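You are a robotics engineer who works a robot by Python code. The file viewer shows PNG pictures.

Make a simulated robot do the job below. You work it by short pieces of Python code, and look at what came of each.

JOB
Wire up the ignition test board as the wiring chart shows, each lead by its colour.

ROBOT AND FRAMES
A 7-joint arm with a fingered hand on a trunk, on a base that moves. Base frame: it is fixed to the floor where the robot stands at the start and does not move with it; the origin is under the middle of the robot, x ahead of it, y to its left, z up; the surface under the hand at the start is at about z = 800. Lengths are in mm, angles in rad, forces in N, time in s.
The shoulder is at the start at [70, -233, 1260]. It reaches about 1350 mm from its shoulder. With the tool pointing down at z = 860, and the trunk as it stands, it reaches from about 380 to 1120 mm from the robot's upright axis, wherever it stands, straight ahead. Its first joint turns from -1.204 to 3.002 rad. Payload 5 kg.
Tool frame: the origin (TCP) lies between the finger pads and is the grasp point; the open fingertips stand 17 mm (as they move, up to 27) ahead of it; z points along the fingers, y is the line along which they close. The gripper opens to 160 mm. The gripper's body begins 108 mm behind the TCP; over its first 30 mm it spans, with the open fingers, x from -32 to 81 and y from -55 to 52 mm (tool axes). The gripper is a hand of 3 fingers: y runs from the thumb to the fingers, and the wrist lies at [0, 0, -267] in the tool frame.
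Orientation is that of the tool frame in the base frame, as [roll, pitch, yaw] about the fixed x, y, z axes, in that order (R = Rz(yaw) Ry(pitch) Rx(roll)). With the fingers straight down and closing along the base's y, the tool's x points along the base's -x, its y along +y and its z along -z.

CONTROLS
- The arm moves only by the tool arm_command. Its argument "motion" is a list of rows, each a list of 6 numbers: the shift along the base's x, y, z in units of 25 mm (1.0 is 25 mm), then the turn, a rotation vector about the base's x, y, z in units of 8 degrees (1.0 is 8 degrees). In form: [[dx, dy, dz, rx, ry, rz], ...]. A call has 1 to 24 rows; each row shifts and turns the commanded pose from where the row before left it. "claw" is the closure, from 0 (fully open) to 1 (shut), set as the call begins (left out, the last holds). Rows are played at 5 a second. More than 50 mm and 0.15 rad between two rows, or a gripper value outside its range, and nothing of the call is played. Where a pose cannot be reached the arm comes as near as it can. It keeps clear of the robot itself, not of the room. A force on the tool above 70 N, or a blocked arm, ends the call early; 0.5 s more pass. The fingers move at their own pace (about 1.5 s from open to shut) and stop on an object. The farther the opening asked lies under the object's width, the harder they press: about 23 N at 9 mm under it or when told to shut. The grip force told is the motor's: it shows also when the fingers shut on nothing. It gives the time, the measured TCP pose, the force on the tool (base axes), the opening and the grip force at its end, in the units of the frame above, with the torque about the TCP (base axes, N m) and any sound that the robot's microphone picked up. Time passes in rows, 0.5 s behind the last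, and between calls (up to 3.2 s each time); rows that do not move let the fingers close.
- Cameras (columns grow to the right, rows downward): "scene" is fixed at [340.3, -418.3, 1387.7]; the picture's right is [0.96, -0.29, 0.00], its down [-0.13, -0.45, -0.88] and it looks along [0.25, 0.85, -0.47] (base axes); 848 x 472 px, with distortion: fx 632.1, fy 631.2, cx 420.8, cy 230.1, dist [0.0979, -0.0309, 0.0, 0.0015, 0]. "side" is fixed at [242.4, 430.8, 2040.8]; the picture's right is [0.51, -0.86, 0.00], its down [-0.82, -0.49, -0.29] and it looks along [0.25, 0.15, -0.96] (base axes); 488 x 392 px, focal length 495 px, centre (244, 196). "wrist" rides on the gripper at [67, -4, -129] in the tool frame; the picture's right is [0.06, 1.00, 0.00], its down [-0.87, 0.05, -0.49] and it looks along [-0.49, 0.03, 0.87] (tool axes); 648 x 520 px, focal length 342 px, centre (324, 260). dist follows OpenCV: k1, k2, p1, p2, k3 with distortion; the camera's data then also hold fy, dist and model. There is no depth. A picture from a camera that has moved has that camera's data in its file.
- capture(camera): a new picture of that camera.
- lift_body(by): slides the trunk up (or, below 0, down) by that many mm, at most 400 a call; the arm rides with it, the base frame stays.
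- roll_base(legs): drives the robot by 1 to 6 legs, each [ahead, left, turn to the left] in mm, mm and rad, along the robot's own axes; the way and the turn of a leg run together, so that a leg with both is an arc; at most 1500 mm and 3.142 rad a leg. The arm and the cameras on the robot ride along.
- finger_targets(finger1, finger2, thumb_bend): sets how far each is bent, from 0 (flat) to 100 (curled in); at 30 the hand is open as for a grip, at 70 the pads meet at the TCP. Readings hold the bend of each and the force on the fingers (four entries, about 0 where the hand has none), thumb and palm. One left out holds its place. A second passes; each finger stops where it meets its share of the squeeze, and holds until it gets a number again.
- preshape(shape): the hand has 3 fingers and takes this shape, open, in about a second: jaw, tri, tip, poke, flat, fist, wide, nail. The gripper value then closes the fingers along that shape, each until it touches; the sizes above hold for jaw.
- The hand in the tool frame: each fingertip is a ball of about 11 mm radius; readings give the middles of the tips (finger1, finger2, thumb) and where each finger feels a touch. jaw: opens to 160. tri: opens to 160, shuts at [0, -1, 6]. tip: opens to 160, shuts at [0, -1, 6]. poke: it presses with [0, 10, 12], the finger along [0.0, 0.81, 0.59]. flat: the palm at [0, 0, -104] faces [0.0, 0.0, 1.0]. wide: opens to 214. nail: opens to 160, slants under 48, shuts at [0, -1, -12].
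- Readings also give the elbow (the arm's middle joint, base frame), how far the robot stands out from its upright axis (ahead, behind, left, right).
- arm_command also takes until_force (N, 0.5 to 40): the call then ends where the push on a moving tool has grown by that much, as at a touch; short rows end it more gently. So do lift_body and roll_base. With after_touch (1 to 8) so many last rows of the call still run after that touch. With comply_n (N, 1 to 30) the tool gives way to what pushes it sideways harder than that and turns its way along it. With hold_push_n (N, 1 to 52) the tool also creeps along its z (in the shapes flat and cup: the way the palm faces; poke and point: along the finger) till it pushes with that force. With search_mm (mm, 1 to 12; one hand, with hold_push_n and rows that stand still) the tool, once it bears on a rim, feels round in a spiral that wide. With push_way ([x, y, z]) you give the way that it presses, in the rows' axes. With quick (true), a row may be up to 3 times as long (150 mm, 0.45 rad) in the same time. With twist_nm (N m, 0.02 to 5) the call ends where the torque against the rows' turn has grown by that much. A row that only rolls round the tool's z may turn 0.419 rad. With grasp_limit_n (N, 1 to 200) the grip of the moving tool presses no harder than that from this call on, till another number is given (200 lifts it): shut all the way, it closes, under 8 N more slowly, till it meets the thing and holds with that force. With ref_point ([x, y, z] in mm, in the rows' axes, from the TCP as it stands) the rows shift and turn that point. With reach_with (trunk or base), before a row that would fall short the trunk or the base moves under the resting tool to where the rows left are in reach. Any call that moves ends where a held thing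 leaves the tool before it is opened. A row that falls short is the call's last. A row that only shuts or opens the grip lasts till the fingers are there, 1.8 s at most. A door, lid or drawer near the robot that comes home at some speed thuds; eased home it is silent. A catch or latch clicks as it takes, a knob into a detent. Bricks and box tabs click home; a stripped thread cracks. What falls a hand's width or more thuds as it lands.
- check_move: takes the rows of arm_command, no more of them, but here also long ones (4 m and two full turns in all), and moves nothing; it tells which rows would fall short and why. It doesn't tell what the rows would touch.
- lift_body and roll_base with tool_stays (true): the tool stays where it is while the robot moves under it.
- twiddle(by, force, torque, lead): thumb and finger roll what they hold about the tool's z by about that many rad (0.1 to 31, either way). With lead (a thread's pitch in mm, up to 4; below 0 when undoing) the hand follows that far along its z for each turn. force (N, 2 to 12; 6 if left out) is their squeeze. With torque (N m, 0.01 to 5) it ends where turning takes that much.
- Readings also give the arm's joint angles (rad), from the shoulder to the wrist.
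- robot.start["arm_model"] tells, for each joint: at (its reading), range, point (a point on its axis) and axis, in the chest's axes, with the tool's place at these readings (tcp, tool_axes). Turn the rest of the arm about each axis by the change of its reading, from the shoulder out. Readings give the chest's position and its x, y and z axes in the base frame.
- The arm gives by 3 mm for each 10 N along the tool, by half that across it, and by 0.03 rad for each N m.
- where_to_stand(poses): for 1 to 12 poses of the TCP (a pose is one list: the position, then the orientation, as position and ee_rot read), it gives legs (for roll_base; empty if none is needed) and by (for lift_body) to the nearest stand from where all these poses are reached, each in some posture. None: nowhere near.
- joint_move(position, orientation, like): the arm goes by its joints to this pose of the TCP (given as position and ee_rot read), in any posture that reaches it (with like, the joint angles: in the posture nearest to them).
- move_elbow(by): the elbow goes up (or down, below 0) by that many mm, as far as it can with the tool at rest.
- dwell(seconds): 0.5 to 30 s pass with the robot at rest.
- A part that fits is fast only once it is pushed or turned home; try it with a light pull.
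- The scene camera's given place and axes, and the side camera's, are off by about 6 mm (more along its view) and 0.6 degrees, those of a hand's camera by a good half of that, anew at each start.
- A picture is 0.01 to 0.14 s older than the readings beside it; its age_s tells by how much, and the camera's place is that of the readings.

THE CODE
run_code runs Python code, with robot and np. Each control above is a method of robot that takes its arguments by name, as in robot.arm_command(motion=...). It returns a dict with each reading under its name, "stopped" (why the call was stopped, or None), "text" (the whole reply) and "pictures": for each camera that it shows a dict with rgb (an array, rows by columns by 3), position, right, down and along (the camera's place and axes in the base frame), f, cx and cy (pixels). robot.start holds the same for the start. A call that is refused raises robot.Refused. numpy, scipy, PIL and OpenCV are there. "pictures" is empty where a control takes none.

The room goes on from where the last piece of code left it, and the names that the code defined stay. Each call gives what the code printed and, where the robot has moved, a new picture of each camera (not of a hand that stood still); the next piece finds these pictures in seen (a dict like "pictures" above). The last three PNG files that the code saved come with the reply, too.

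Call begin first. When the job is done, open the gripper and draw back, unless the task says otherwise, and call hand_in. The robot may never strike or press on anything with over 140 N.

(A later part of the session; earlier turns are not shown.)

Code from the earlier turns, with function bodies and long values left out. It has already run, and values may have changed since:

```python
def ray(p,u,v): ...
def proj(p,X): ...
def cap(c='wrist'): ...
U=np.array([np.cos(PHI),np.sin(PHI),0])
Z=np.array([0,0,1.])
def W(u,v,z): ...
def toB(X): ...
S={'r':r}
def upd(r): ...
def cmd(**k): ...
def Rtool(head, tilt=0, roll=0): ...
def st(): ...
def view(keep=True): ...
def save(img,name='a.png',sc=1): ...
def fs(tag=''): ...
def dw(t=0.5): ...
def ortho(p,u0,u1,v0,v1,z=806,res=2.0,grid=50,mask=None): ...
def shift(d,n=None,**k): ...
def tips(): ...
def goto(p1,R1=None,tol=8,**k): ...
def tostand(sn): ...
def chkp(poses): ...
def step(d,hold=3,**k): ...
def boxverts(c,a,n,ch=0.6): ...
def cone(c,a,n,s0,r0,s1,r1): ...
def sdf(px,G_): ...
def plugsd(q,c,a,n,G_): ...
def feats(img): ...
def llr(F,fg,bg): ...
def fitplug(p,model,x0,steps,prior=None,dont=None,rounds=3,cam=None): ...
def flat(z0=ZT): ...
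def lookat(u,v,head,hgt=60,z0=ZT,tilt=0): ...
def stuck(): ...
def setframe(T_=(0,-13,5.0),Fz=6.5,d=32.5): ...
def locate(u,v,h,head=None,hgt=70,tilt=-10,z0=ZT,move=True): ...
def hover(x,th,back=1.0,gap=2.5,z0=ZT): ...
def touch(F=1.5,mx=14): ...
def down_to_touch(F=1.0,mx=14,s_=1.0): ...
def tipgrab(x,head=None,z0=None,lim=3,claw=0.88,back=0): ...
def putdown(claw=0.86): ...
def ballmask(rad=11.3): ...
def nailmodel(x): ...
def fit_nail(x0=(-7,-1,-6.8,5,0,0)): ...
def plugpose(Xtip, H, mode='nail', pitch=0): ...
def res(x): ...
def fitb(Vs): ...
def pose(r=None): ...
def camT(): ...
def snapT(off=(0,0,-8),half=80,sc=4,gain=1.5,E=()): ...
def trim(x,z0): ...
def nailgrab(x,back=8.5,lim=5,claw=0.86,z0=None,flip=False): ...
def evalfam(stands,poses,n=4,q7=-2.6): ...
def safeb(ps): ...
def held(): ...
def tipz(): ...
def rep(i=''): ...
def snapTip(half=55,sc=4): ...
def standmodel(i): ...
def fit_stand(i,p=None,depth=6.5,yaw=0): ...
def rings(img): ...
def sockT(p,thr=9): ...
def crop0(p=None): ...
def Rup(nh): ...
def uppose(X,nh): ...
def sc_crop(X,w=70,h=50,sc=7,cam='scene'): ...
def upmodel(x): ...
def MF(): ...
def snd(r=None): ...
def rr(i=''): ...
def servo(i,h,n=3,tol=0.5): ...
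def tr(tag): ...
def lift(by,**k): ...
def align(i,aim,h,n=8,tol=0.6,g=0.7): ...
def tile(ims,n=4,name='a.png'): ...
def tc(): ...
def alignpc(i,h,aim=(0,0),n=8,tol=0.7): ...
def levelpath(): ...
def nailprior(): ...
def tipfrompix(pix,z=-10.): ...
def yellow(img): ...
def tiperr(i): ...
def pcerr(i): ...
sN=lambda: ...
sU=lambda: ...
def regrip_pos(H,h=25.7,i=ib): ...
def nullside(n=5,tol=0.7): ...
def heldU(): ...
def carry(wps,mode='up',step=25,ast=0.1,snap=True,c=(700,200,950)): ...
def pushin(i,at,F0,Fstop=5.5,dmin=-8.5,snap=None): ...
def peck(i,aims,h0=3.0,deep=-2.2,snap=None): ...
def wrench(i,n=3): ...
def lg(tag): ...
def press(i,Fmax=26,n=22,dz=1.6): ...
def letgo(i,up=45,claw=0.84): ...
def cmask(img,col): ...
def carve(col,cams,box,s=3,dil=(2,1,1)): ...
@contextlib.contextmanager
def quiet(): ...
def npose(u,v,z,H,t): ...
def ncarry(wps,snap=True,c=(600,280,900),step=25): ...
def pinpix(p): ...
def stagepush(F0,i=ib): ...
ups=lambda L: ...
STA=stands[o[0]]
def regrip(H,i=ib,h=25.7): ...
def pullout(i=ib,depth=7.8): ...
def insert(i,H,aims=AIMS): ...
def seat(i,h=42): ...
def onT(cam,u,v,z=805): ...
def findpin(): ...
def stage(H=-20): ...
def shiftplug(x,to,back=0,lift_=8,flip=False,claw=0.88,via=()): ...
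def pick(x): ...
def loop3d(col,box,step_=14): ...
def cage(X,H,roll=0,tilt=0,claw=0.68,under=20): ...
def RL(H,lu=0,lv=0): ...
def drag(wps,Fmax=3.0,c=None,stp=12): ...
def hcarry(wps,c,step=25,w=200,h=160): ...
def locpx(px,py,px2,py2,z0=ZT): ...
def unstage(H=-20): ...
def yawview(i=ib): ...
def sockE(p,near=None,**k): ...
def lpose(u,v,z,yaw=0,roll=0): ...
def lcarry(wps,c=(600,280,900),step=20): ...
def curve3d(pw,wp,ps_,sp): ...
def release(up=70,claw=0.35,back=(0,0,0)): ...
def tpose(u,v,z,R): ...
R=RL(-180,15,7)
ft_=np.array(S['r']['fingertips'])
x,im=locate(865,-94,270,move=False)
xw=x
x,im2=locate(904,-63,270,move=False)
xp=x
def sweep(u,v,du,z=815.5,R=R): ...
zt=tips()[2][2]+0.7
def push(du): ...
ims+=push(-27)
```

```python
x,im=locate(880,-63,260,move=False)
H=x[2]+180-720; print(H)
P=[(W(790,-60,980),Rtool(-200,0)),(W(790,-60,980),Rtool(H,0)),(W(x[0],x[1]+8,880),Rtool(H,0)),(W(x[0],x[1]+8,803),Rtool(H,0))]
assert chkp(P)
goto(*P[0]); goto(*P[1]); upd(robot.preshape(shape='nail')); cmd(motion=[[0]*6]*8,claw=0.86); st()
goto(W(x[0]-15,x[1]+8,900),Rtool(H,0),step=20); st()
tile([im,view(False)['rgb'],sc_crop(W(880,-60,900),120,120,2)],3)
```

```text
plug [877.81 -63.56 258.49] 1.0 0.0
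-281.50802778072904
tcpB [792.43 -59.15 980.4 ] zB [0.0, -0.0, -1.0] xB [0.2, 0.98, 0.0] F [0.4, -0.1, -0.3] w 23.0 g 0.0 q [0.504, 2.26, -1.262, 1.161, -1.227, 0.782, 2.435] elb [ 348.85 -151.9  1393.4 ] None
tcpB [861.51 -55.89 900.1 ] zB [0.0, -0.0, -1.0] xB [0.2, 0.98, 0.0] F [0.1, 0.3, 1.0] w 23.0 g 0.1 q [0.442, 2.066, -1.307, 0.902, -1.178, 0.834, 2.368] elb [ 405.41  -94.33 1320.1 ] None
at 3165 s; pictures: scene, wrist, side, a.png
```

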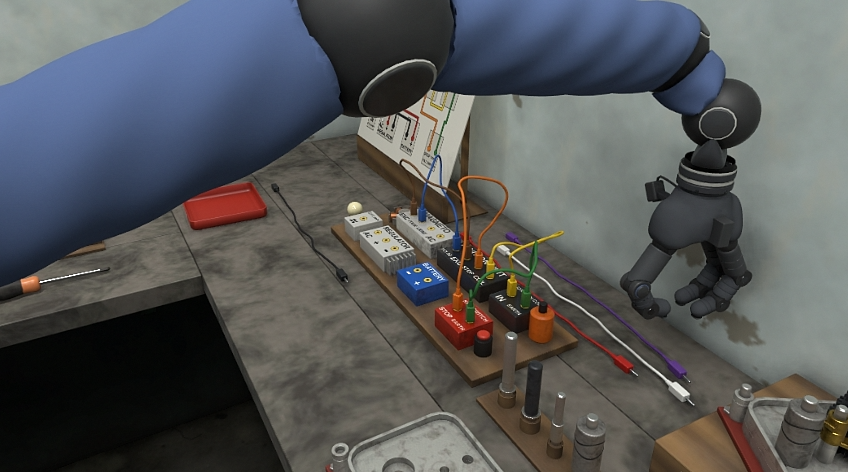

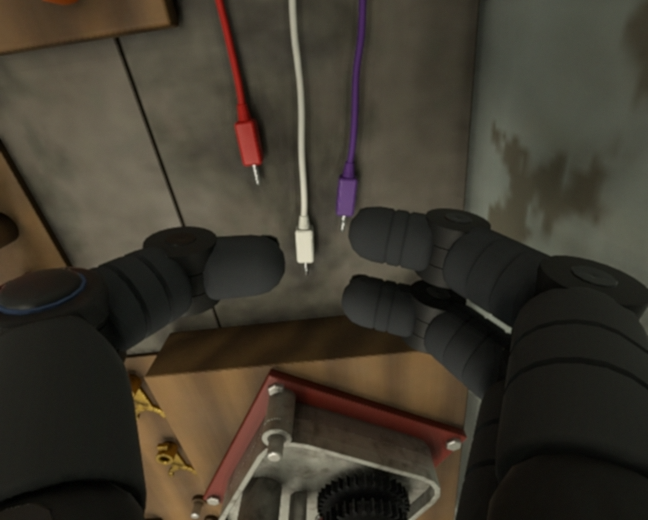

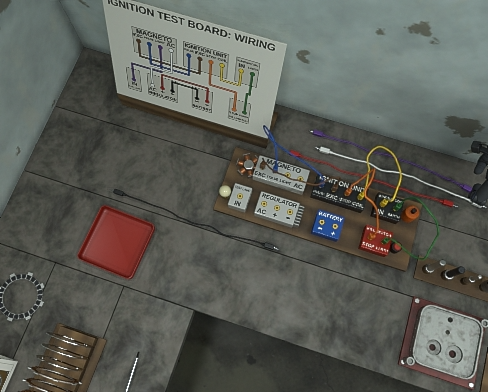

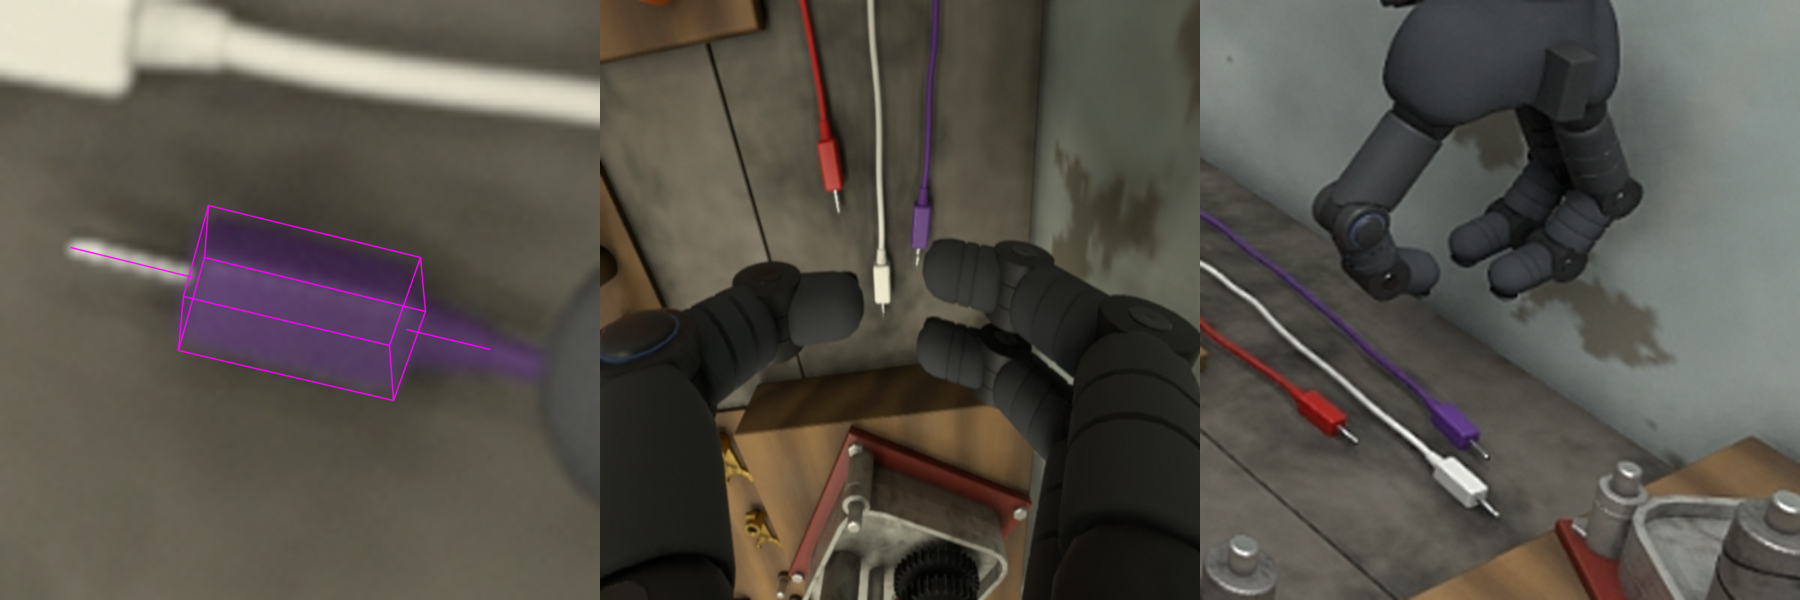

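```python
ps=cap('scene'); pw=view(False); pw={**pw,**camT()}
u0,v0=proj(ps,W(880,-60,900)[None])[0]; u0=int(np.clip(u0,120,848-120)); v0=int(np.clip(v0,120,472-120))
tp,tR=pose()
# outer edge of finger 2's knuckle: scene ray cut with that finger's plane (tool x=-15)
for px in [(1643,197),(1313,210)]:
    o,d=ray(ps,u0-120+(px[0]-1200)/2.5,v0-120+px[1]/2.5); xo=-15 if px[0]>1500 else 0
    t=(xo-(o-tp)@tR[:,0])/(d@tR[:,0]); print(np.round((o+t*d-tp)@tR,1))
r=shift(U*22,n=11,until_force=2.0); print(r['stopped'],toB(pose()[0]),MF(),S['r']['finger forces'])
```

```text
[-15.   74.5 -60.8]
[   0.  -101.9  -77.7]
stopped in row 11: the force on the tool changed by as much as was asked; the commanded pose now lies on the row's line, as far along as the tool got [880.12 -55.55 898.4 ] [-1.37  0.3  -0.6 ] [1.3, 0.1, 0.1, 0.0, 0.1, 0.0]
at 3168 s; pictures: scene, wrist, side
```

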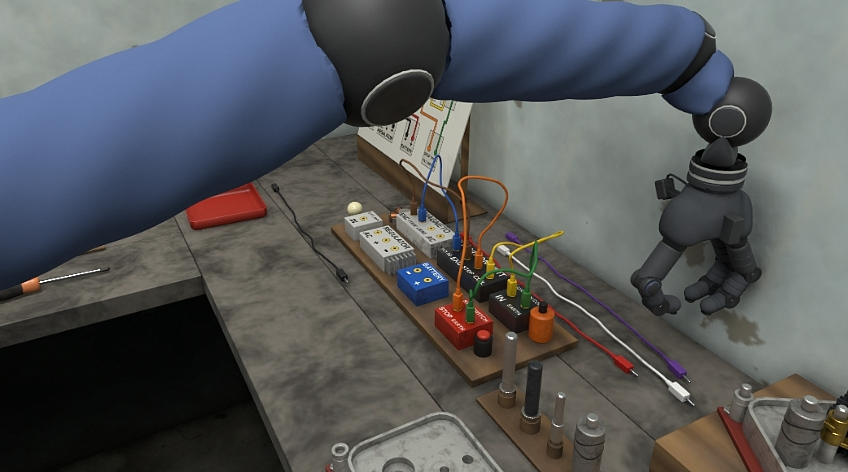

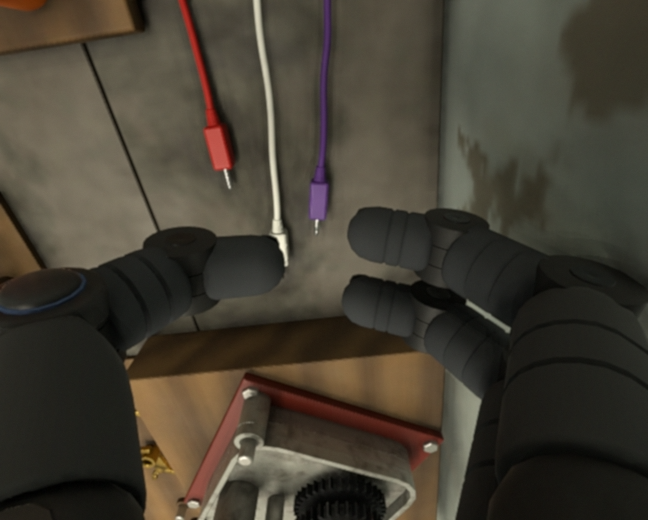

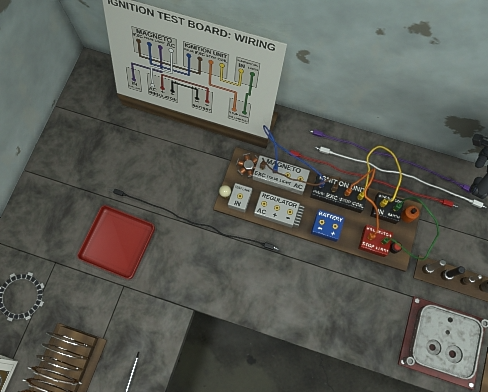

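```python
shift(-U*40+Z*10,n=3); goto(W(790,-60,960),Rtool(H,0)); upd(robot.preshape(shape='tip')); cmd(motion=[[0]*6]*6,claw=0.75)
goto(W(790,-60,960),Rtool(-200,0)); R=RL(-180,15,7); goto(*tpose(860,-100,890,R))
xw,im=locate(846,-96,264,move=False); xp,im2=locate(878,-63,259,move=False)
def sweep(u,v,du):
    goto(*tpose(u,v,840,R),step=15); goto(*tpose(u,v,zt+4,R),step=6); step([0,0,zt-tips()[2][2]],3); print(tips()[2].round(1),MF()); assert np.linalg.norm(MF())<4
    return push(du)
ims=sweep(xw[0]+19,xw[1]-1,-36)
ims+=sweep(xp[0]+19,xp[1]+1,-15)
goto(W(845,-70,900),RL(-180,10,0)); ims.append(view(False)['rgb']); tile(ims,3)
save(ortho(view(False),740,960,-180,120,z=804,res=4),'b.png')
```

```text
plug [846.15 -96.31 263.44] 1.0 0.03
plug [879.1  -63.95 258.87] 1.0 0.0
[864.9 -98.5 817.6] [ 0.21  0.11 -0.07]
end [828.1 -98.5 816.6] [-0.1  0.   0.2]
[897.4 -62.8 817.1] [ 0.1  -0.33 -0.2 ]
end [881.8 -59.7 817. ] [-0.1 -0.2 -0.1]
at 3198 s; pictures: scene, wrist, side, a.png, b.png
```

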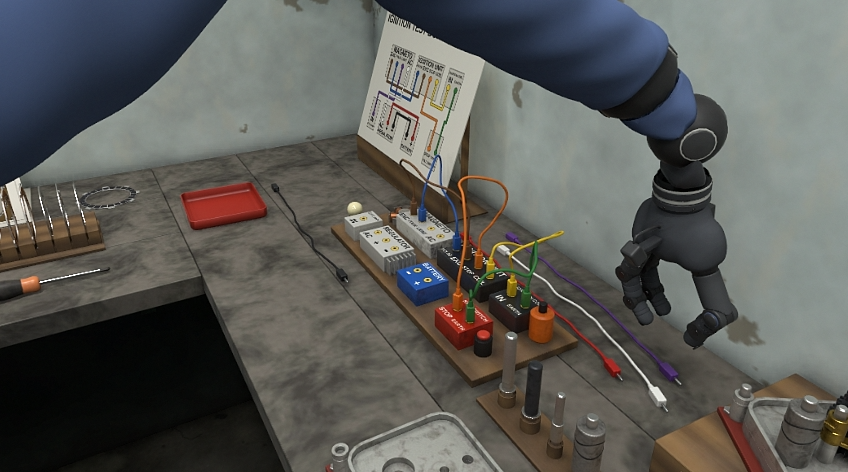

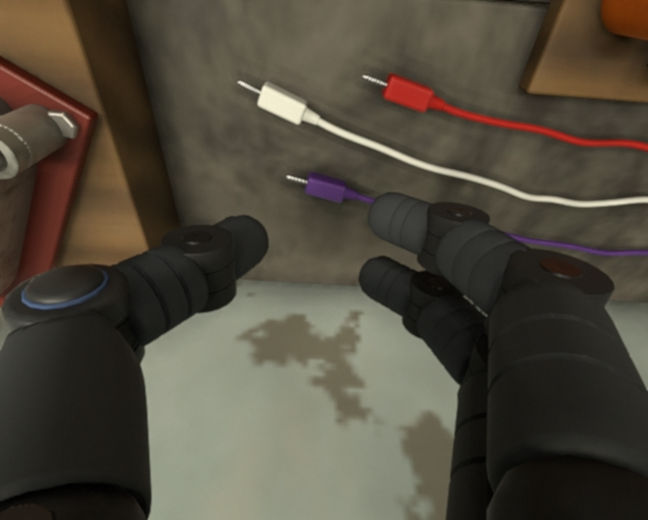

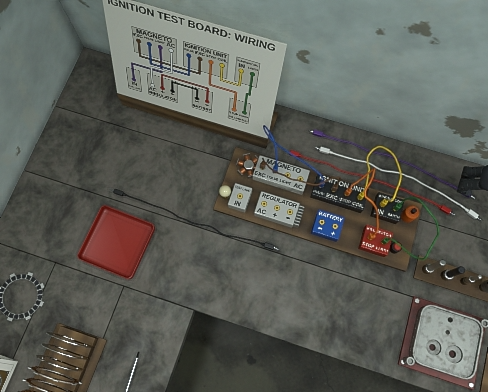

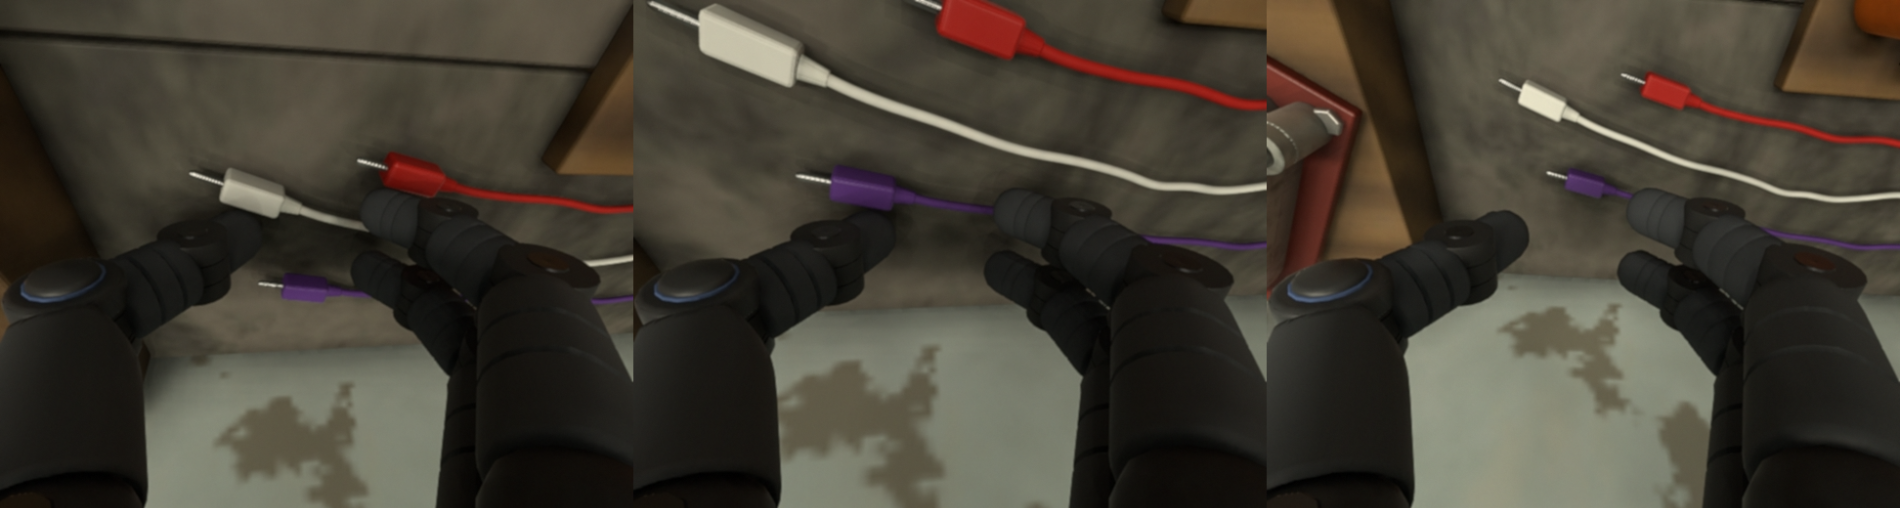

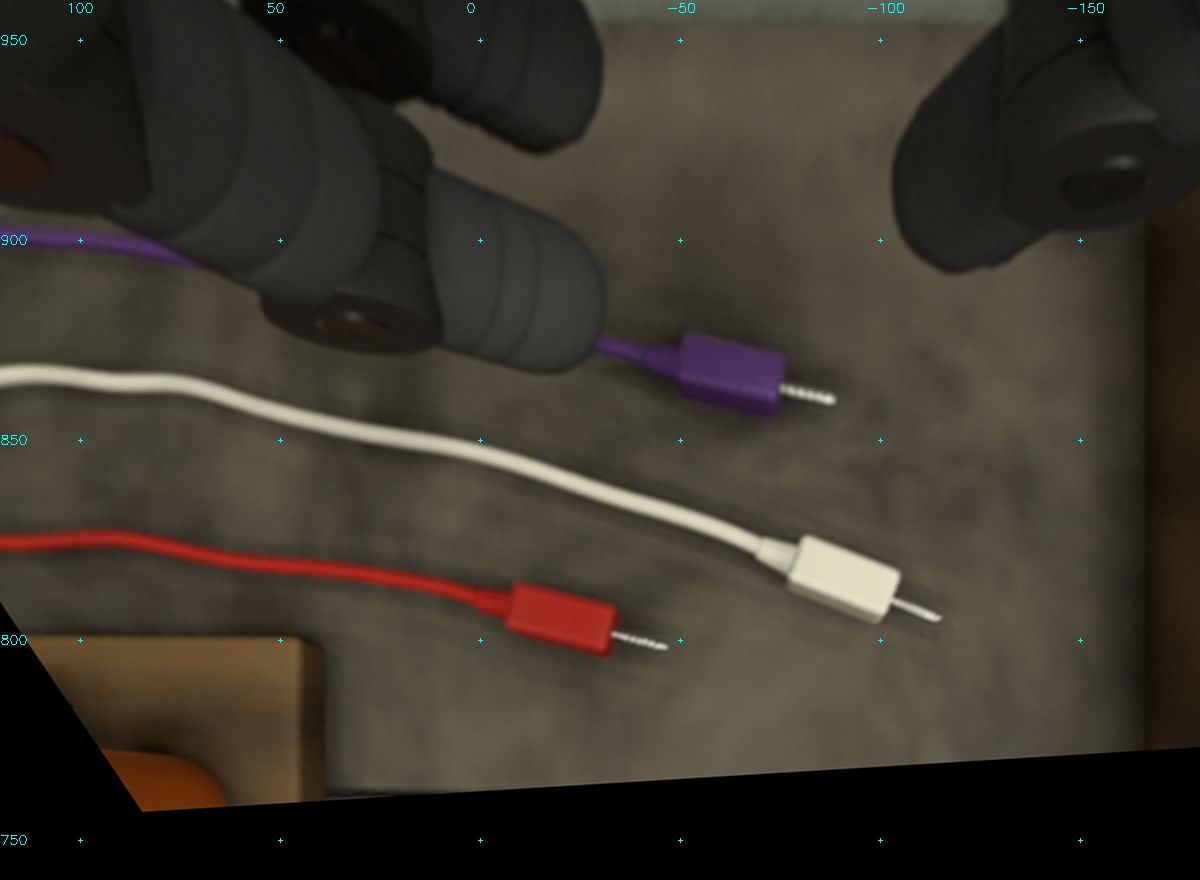

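```python
x,im=locate(866,-62,257,move=False)
H=x[2]+180-720
goto(W(790,-60,960),Rtool(-200,0)); goto(W(790,-60,960),Rtool(H,0)); upd(robot.preshape(shape='nail')); cmd(motion=[[0]*6]*8,claw=0.86)
ims=pick(x); tile([im]+ims,3); st()
```

```text
plug [864.19 -62.91 257.17] 1.0 0.01
in hand [-4.91 -1.57 -7.23] [-31.28  -4.08  -8.01]
 [74.0, 73.0, 59.0] [[15.1, 12.2, -10.9], [-15.3, 13.6, -11.1], [-0.3, -16.8, -12.9]] [1.9, 2.4, 0.0, 0.0, 4.3, 0.0] 5.9 4.5
tcpB [868.73 -57.06 821.  ] zB [-0.01, 0.0, -1.0] xB [0.23, 0.97, 0.0] F [0.0, -0.7, 0.7] w 5.9 g 4.5 q [0.559, 1.988, -1.398, 0.883, -1.136, 0.764, 2.428] elb [ 426.41 -102.7  1264.2 ] None
at 3224 s; pictures: scene, wrist, side, a.png
```

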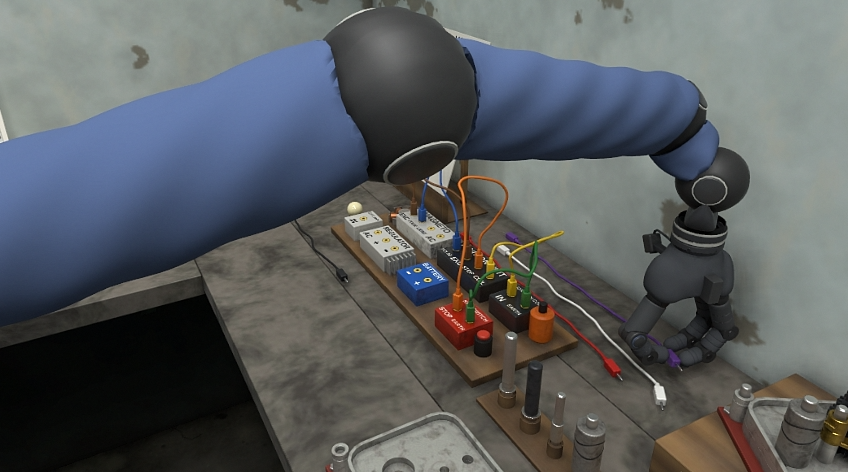

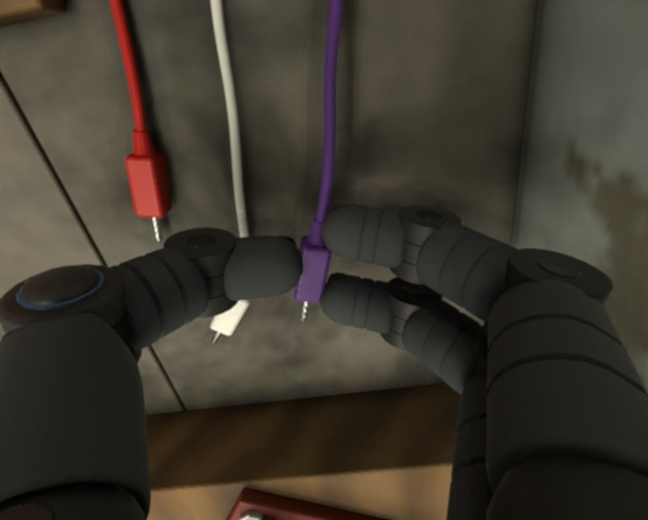

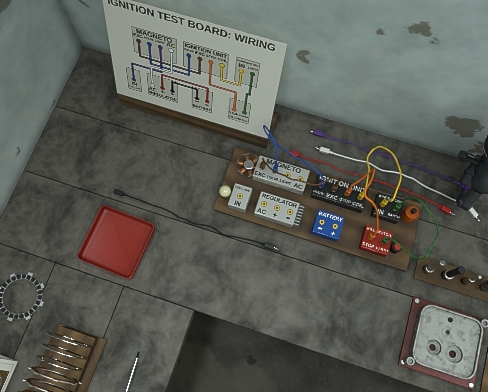

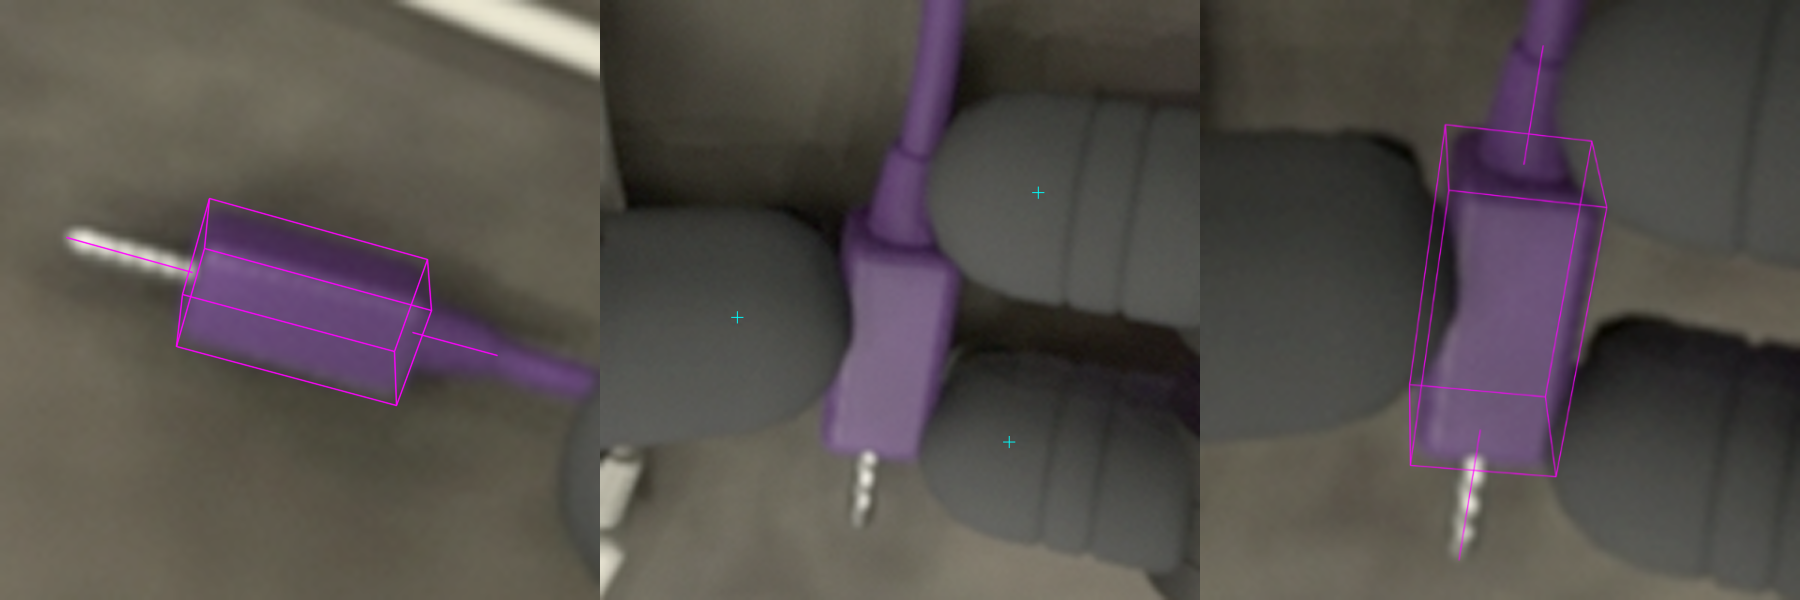

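```python
w1=[(870,-60,950,-281,5,0),(875,-70,1100,-278,20,0),(875,-80,1245,-275,38,0)]
w2=[(850,-70,1390,-270,55,0),(660,-50,1400,-200,45,0),(500,100,1380,-110,35,0),(440,330,1280,-20,35,0)]
print(chkp([(W(*w[:3]),RL(*w[3:])) for w in w1+w2]))
ims=hcarry(w1,(860,100,950),step=18,w=190,h=170); tile(ims+[sN()],4)
```

```text
13 would fall short: row 6, 7, 8, 9, 10, 11, 12, 13 (row 6: joint 2, 5 at its end (1 is at the shoulder); short by 6.0 mm and 0.035 rad; another posture of the arm reaches the last pose; with reach_with the robot looks for a place from which the rows are in reach)
fingertips at the last pose, as now bent (base frame): [[364.0, 400.0, 1294.0], [339.0, 405.0, 1277.0], [353.0, 431.0, 1293.0]]
False
[868. -59. 950.] [-0.6  0.6 -0.4] []
[ 875.  -70. 1101.] [-0.3  0.3  0.3] []
[ 876.  -82. 1244.] [ 0.3  0.5 -0.5] []
at 3232 s; pictures: scene, wrist, side, a.png
```

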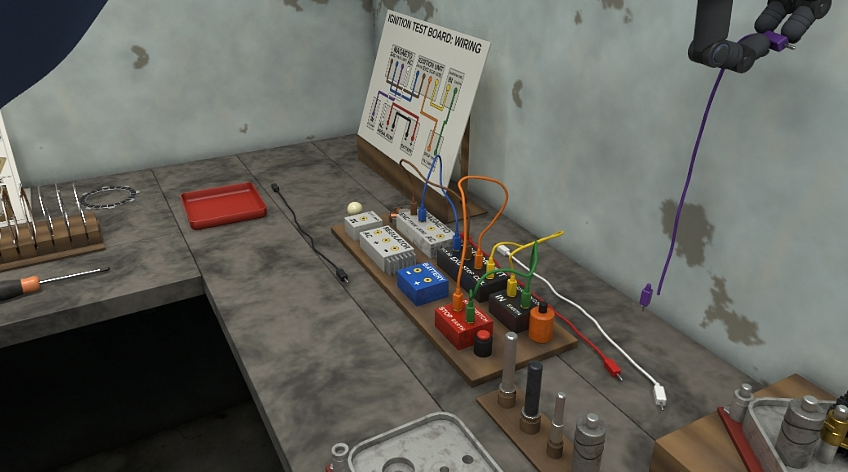

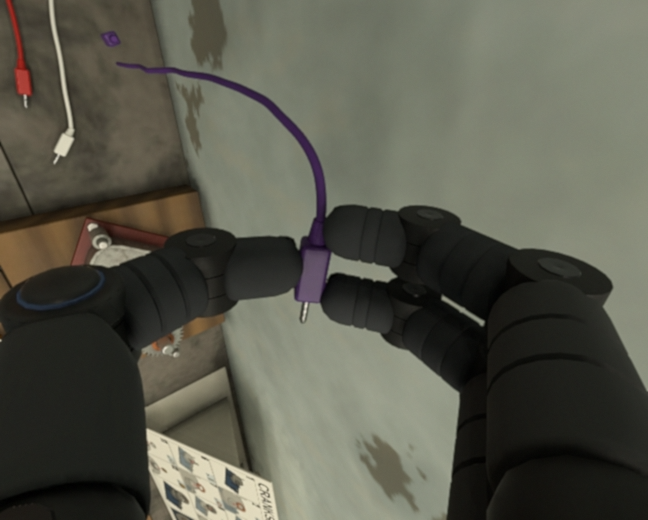

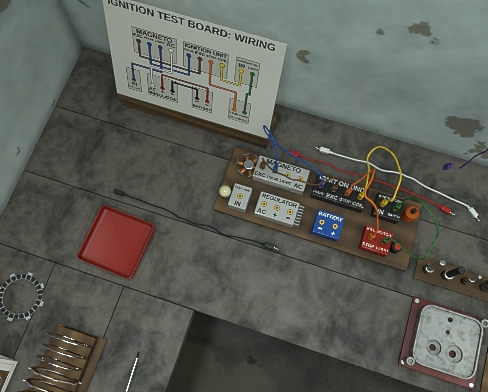

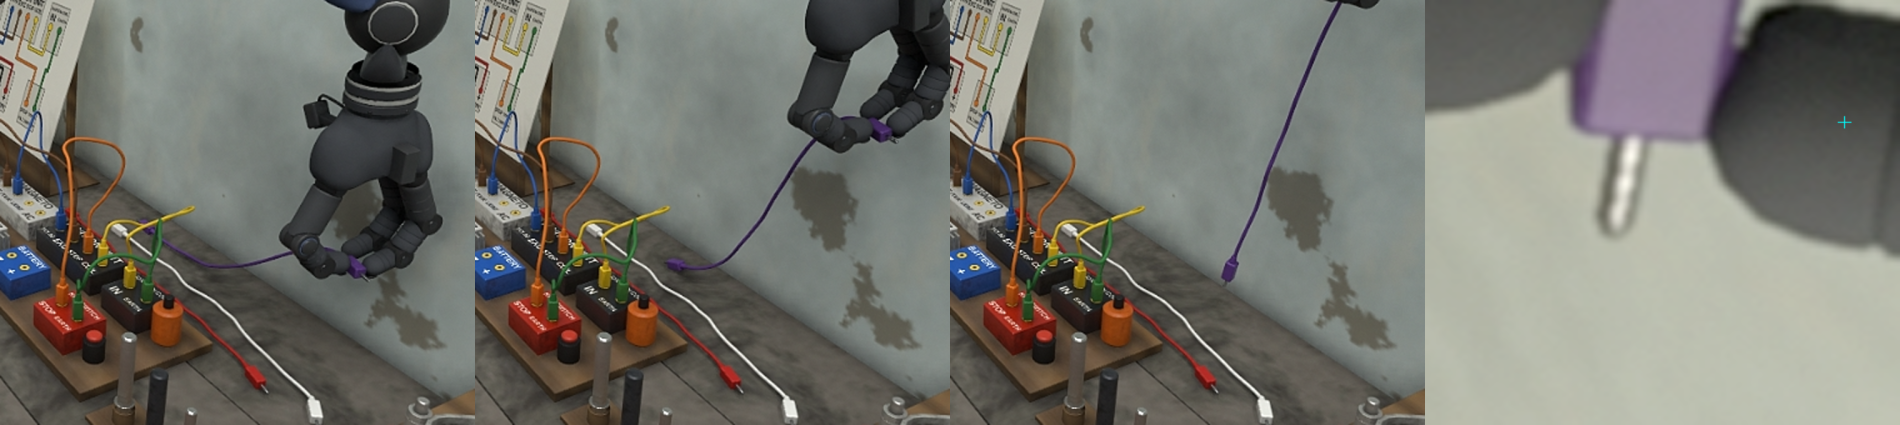

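```python
ims=[]
for k in range(3):
    dw(1.5); ims.append(sc_crop(W(880,0,880),60,60,4)); print(snd())
tile(ims,3); st()
```

```text
[]
[]
[]
tcpB [ 876.47  -82.59 1243.6 ] zB [0.62, -0.01, -0.79] xB [0.07, 1.0, 0.05] F [0.7, -0.2, -1.1] w 5.8 g 3.3 q [0.693, 2.464, -0.974, 1.237, -1.145, 0.241, 2.36] elb [ 262.38 -249.01 1434.1 ] None
at 3240 s; pictures: scene, wrist, side, a.png
```

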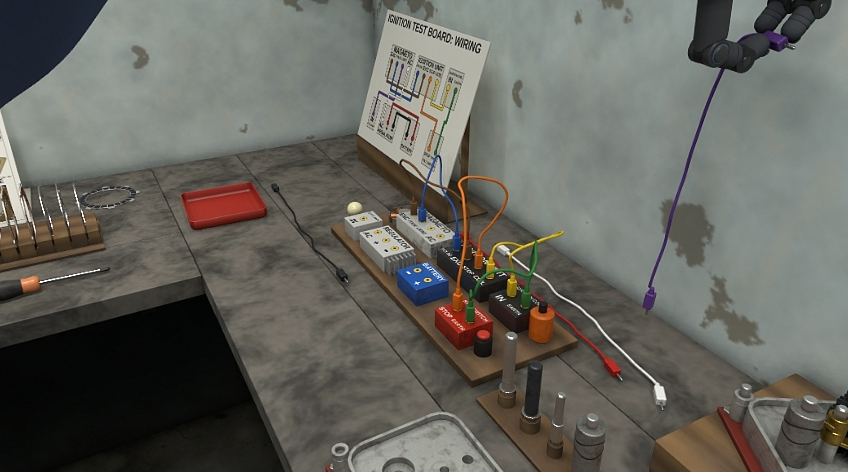

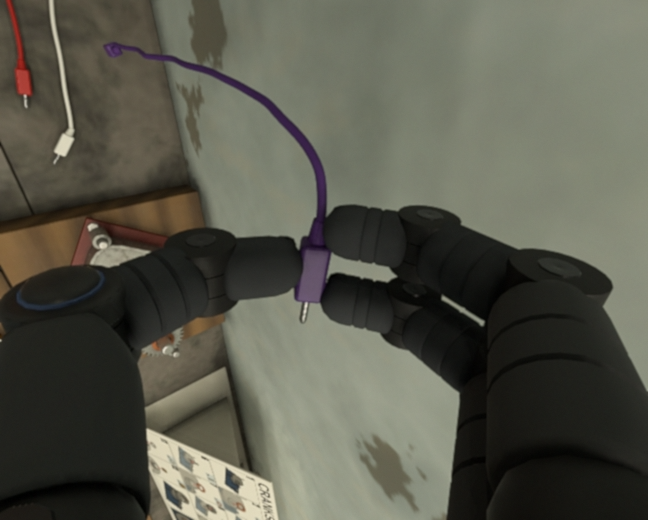

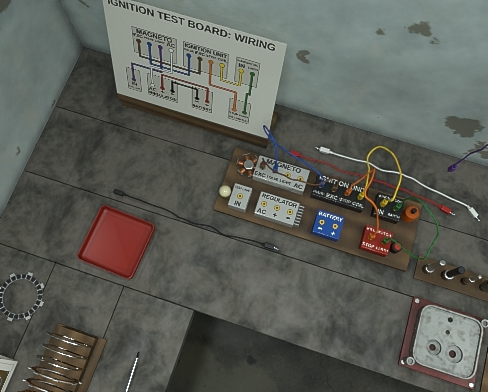

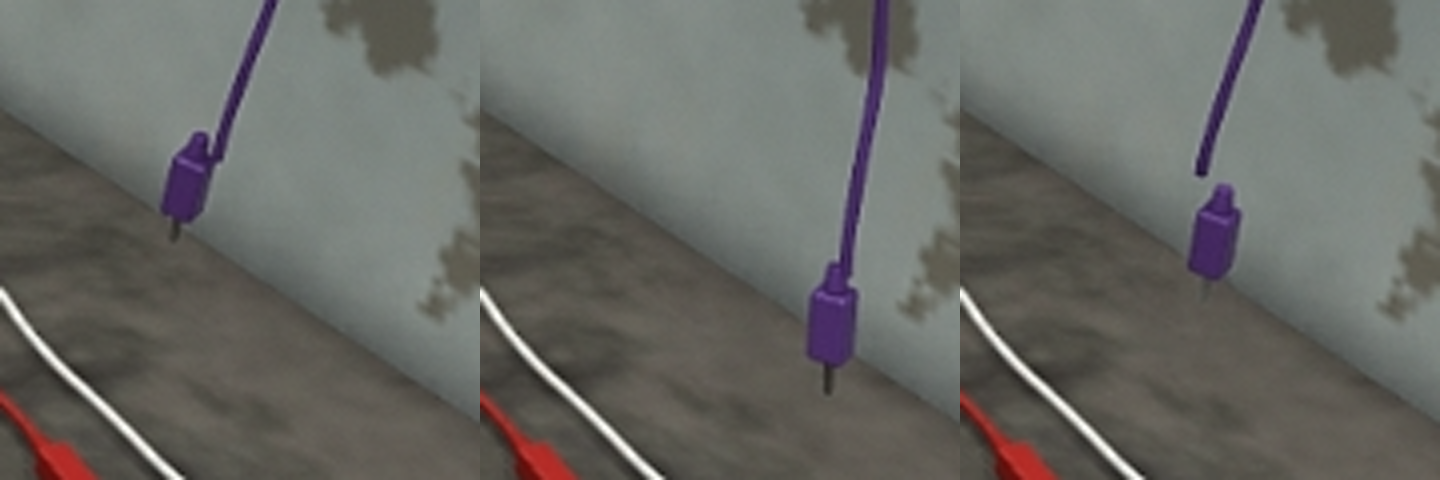

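```python
def PP(ws): return [(W(*w[:3]),RL(*w[3:])) for w in ws]
for w2 in ([(850,-80,1360,-270,65,0),(700,-60,1385,-200,70,0),(560,60,1385,-110,70,0),(470,300,1300,-20,60,0)],
           [(850,-80,1360,-270,65,0),(800,-70,1385,-200,75,0),(700,-20,1385,-110,75,0),(560,200,1385,-20,70,0)],
           [(850,-80,1360,-270,65,0),(800,-70,1385,-200,75,0)],[(850,-80,1360,-270,65,0)]):
    print(chkp(PP(w2)))
```

```text
10 would fall short: row 5, 6, 7, 8, 9, 10 (row 5: joint 2, 5 at its end (1 is at the shoulder); short by 13.0 mm and 0.105 rad; another posture of the arm reaches the last pose; with reach_with the robot looks for a place from which the rows are in reach)
fingertips at the last pose, as now bent (base frame): [[393.0, 378.0, 1314.0], [377.0, 384.0, 1289.0], [383.0, 409.0, 1311.0]]
False
10 would fall short: row 10 (row 10: joint 2, 5 at its end (1 is at the shoulder); short by 87.0 mm and 0.541 rad; another posture of the arm reaches the last pose; with reach_with the robot looks for a place from which the rows are in reach)
fingertips at the last pose, as now bent (base frame): [[500.0, 299.0, 1398.0], [489.0, 306.0, 1371.0], [490.0, 330.0, 1394.0]]
False
True
True
at 3244 s; pictures: scene, wrist, side
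```

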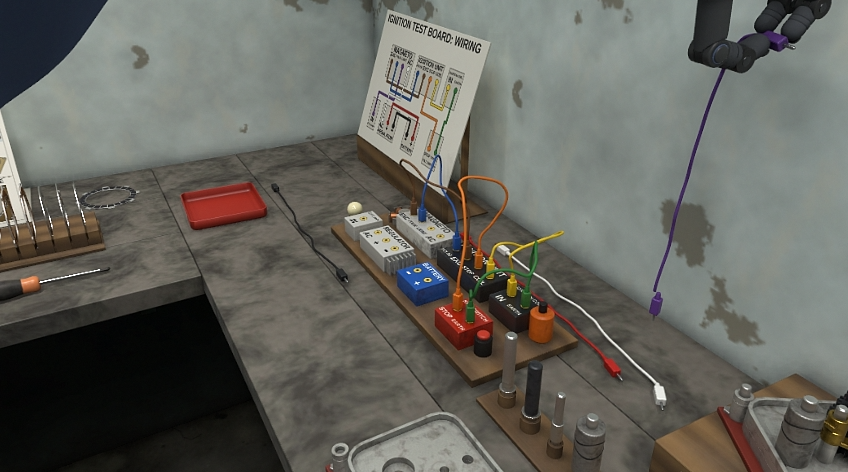

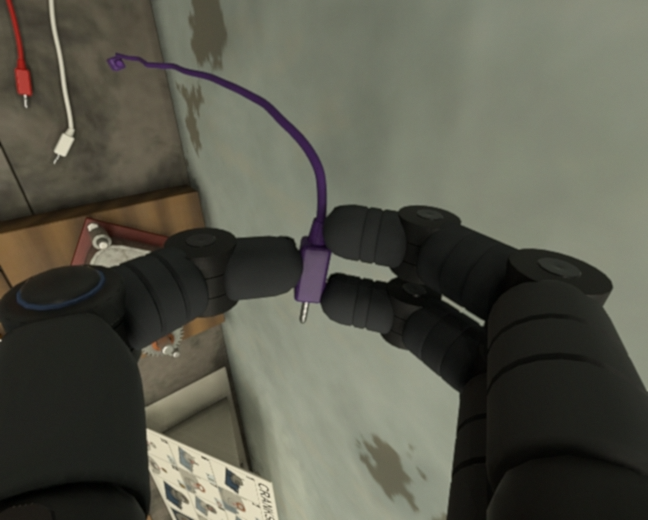

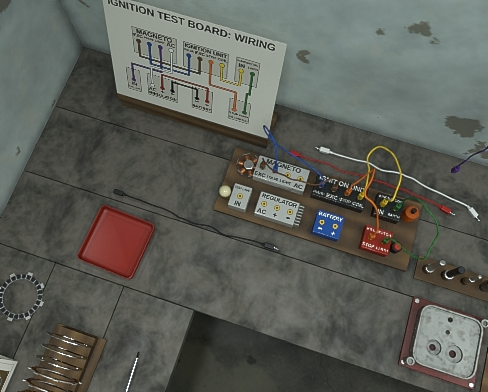

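```python
ims=hcarry([(850,-80,1360,-270,65,0),(810,-70,1400,-200,75,0),(780,-30,1410,-100,75,0)],(760,0,1000),step=16,w=190,h=170)
tostand(STA); assert held(); fs()
for w2 in ([(640,0,1410,-90,75,0),(520,150,1370,-60,65,0),(440,330,1260,0,45,0)],[(640,0,1410,-90,75,0),(540,150,1350,-60,65,0),(480,330,1260,0,50,0)]):
    print(chkp(PP(w2)))
tile(ims,3)
```

```text
[ 848.  -79. 1361.] [ 0.1  0.6 -0.3] []
[ 812.  -70. 1400.] [-0.2 -0.5 -0.5] []
[ 779.  -29. 1410.] [-0.1 -0.6 -0.9] []
stand [-468.   55.   86. 1100.] drift [1.9 0.6] [1.161, 2.4, -0.735, 1.395, -1.0, -0.482, -1.025]
 [74.0, 73.0, 59.0] [[14.9, 11.8, -11.9], [-15.3, 13.6, -11.1], [0.7, -16.0, -12.8]] [2.2, 2.7, 0.1, 0.0, 4.4, 0.0] 4.8 3.6
True
True
at 3262 s; pictures: scene, wrist, side, a.png
```

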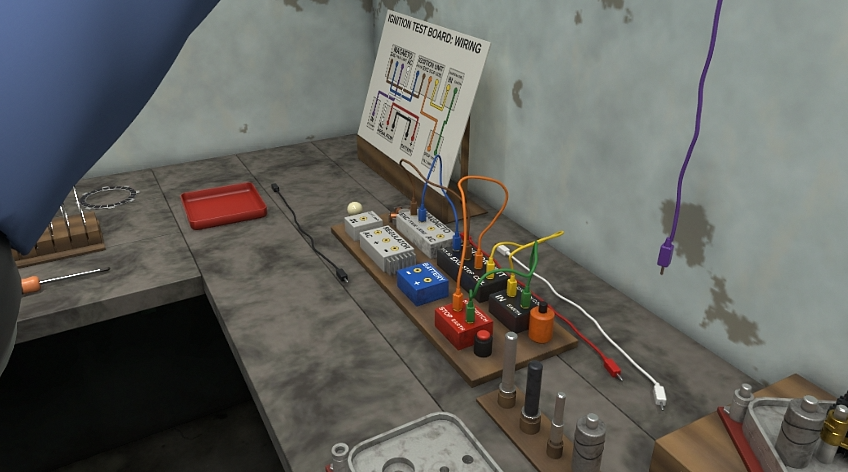

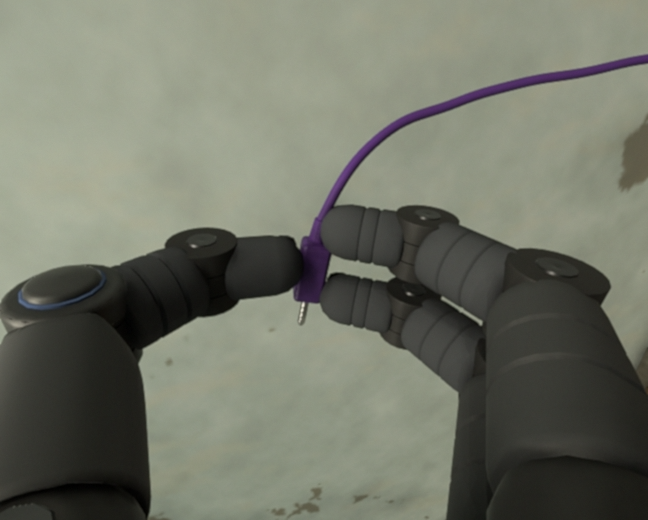

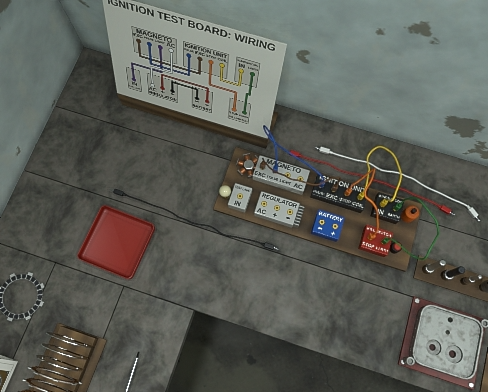

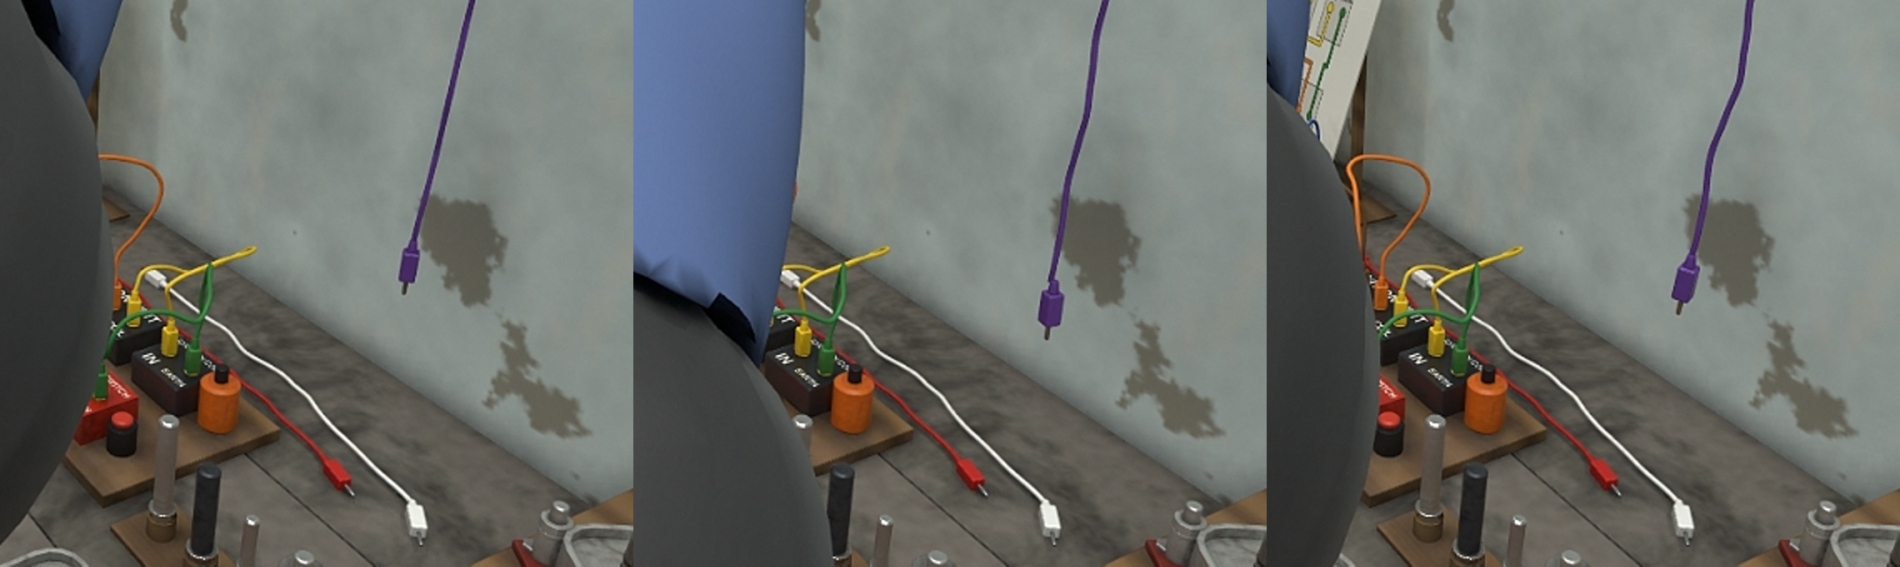

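```python
st(); print(toB([340.3,-418.3,1387.7]))
ims=hcarry([(640,0,1410,-90,75,0),(520,150,1370,-60,65,0),(440,330,1275,10,48,0),(450,450,1245,70,45,0)],(550,300,1000),step=16,w=190,h=170)
dw(2)
ims+=hcarry([(450,430,1180,72,35,0),(455,340,1080,62,18,0),(470,255,1000,32,5,0)],(550,420,920),step=14,w=190,h=170)
tile(ims,4); st()
```

```text
tcpB [ 778.13  -27.58 1409.4 ] zB [0.97, -0.0, -0.26] xB [-0.05, -0.99, -0.16] F [-0.2, 0.5, -1.3] w 4.8 g 3.6 q [1.161, 2.4, -0.735, 1.395, -1.0, -0.482, -1.025] elb [ 146.   -264.06 1286.1 ] None
[ 243.38 -481.19 1387.7 ]
[ 638.   -2. 1411.] [ 0.7 -0.1 -0.1] []
[ 519.  150. 1368.] [ 0.2  0.5 -0.5] []
[ 442.  329. 1276.] [ 0.9 -0.5  0.1] []
[ 451.  451. 1246.] [ 1.1 -0.5 -0.7] []
[ 450.  430. 1181.] [-0.3 -0.  -0.3] []
[ 453.  339. 1079.] [ 0.   0.6 -0.4] []
[471. 254. 998.] [ 0.2 -0.2 -0.1] []
tcpB [470.66 253.98 998.3 ] zB [0.09, -0.0, -1.0] xB [0.84, 0.53, 0.07] F [0.2, -0.2, -0.1] w 3.9 g 4.1 q [0.562, 2.349, -0.873, 1.782, -1.248, 0.499, -2.407] elb [ 176.34  -92.49 1429.1 ] None
at 3287 s; pictures: scene, wrist, side, a.png
```

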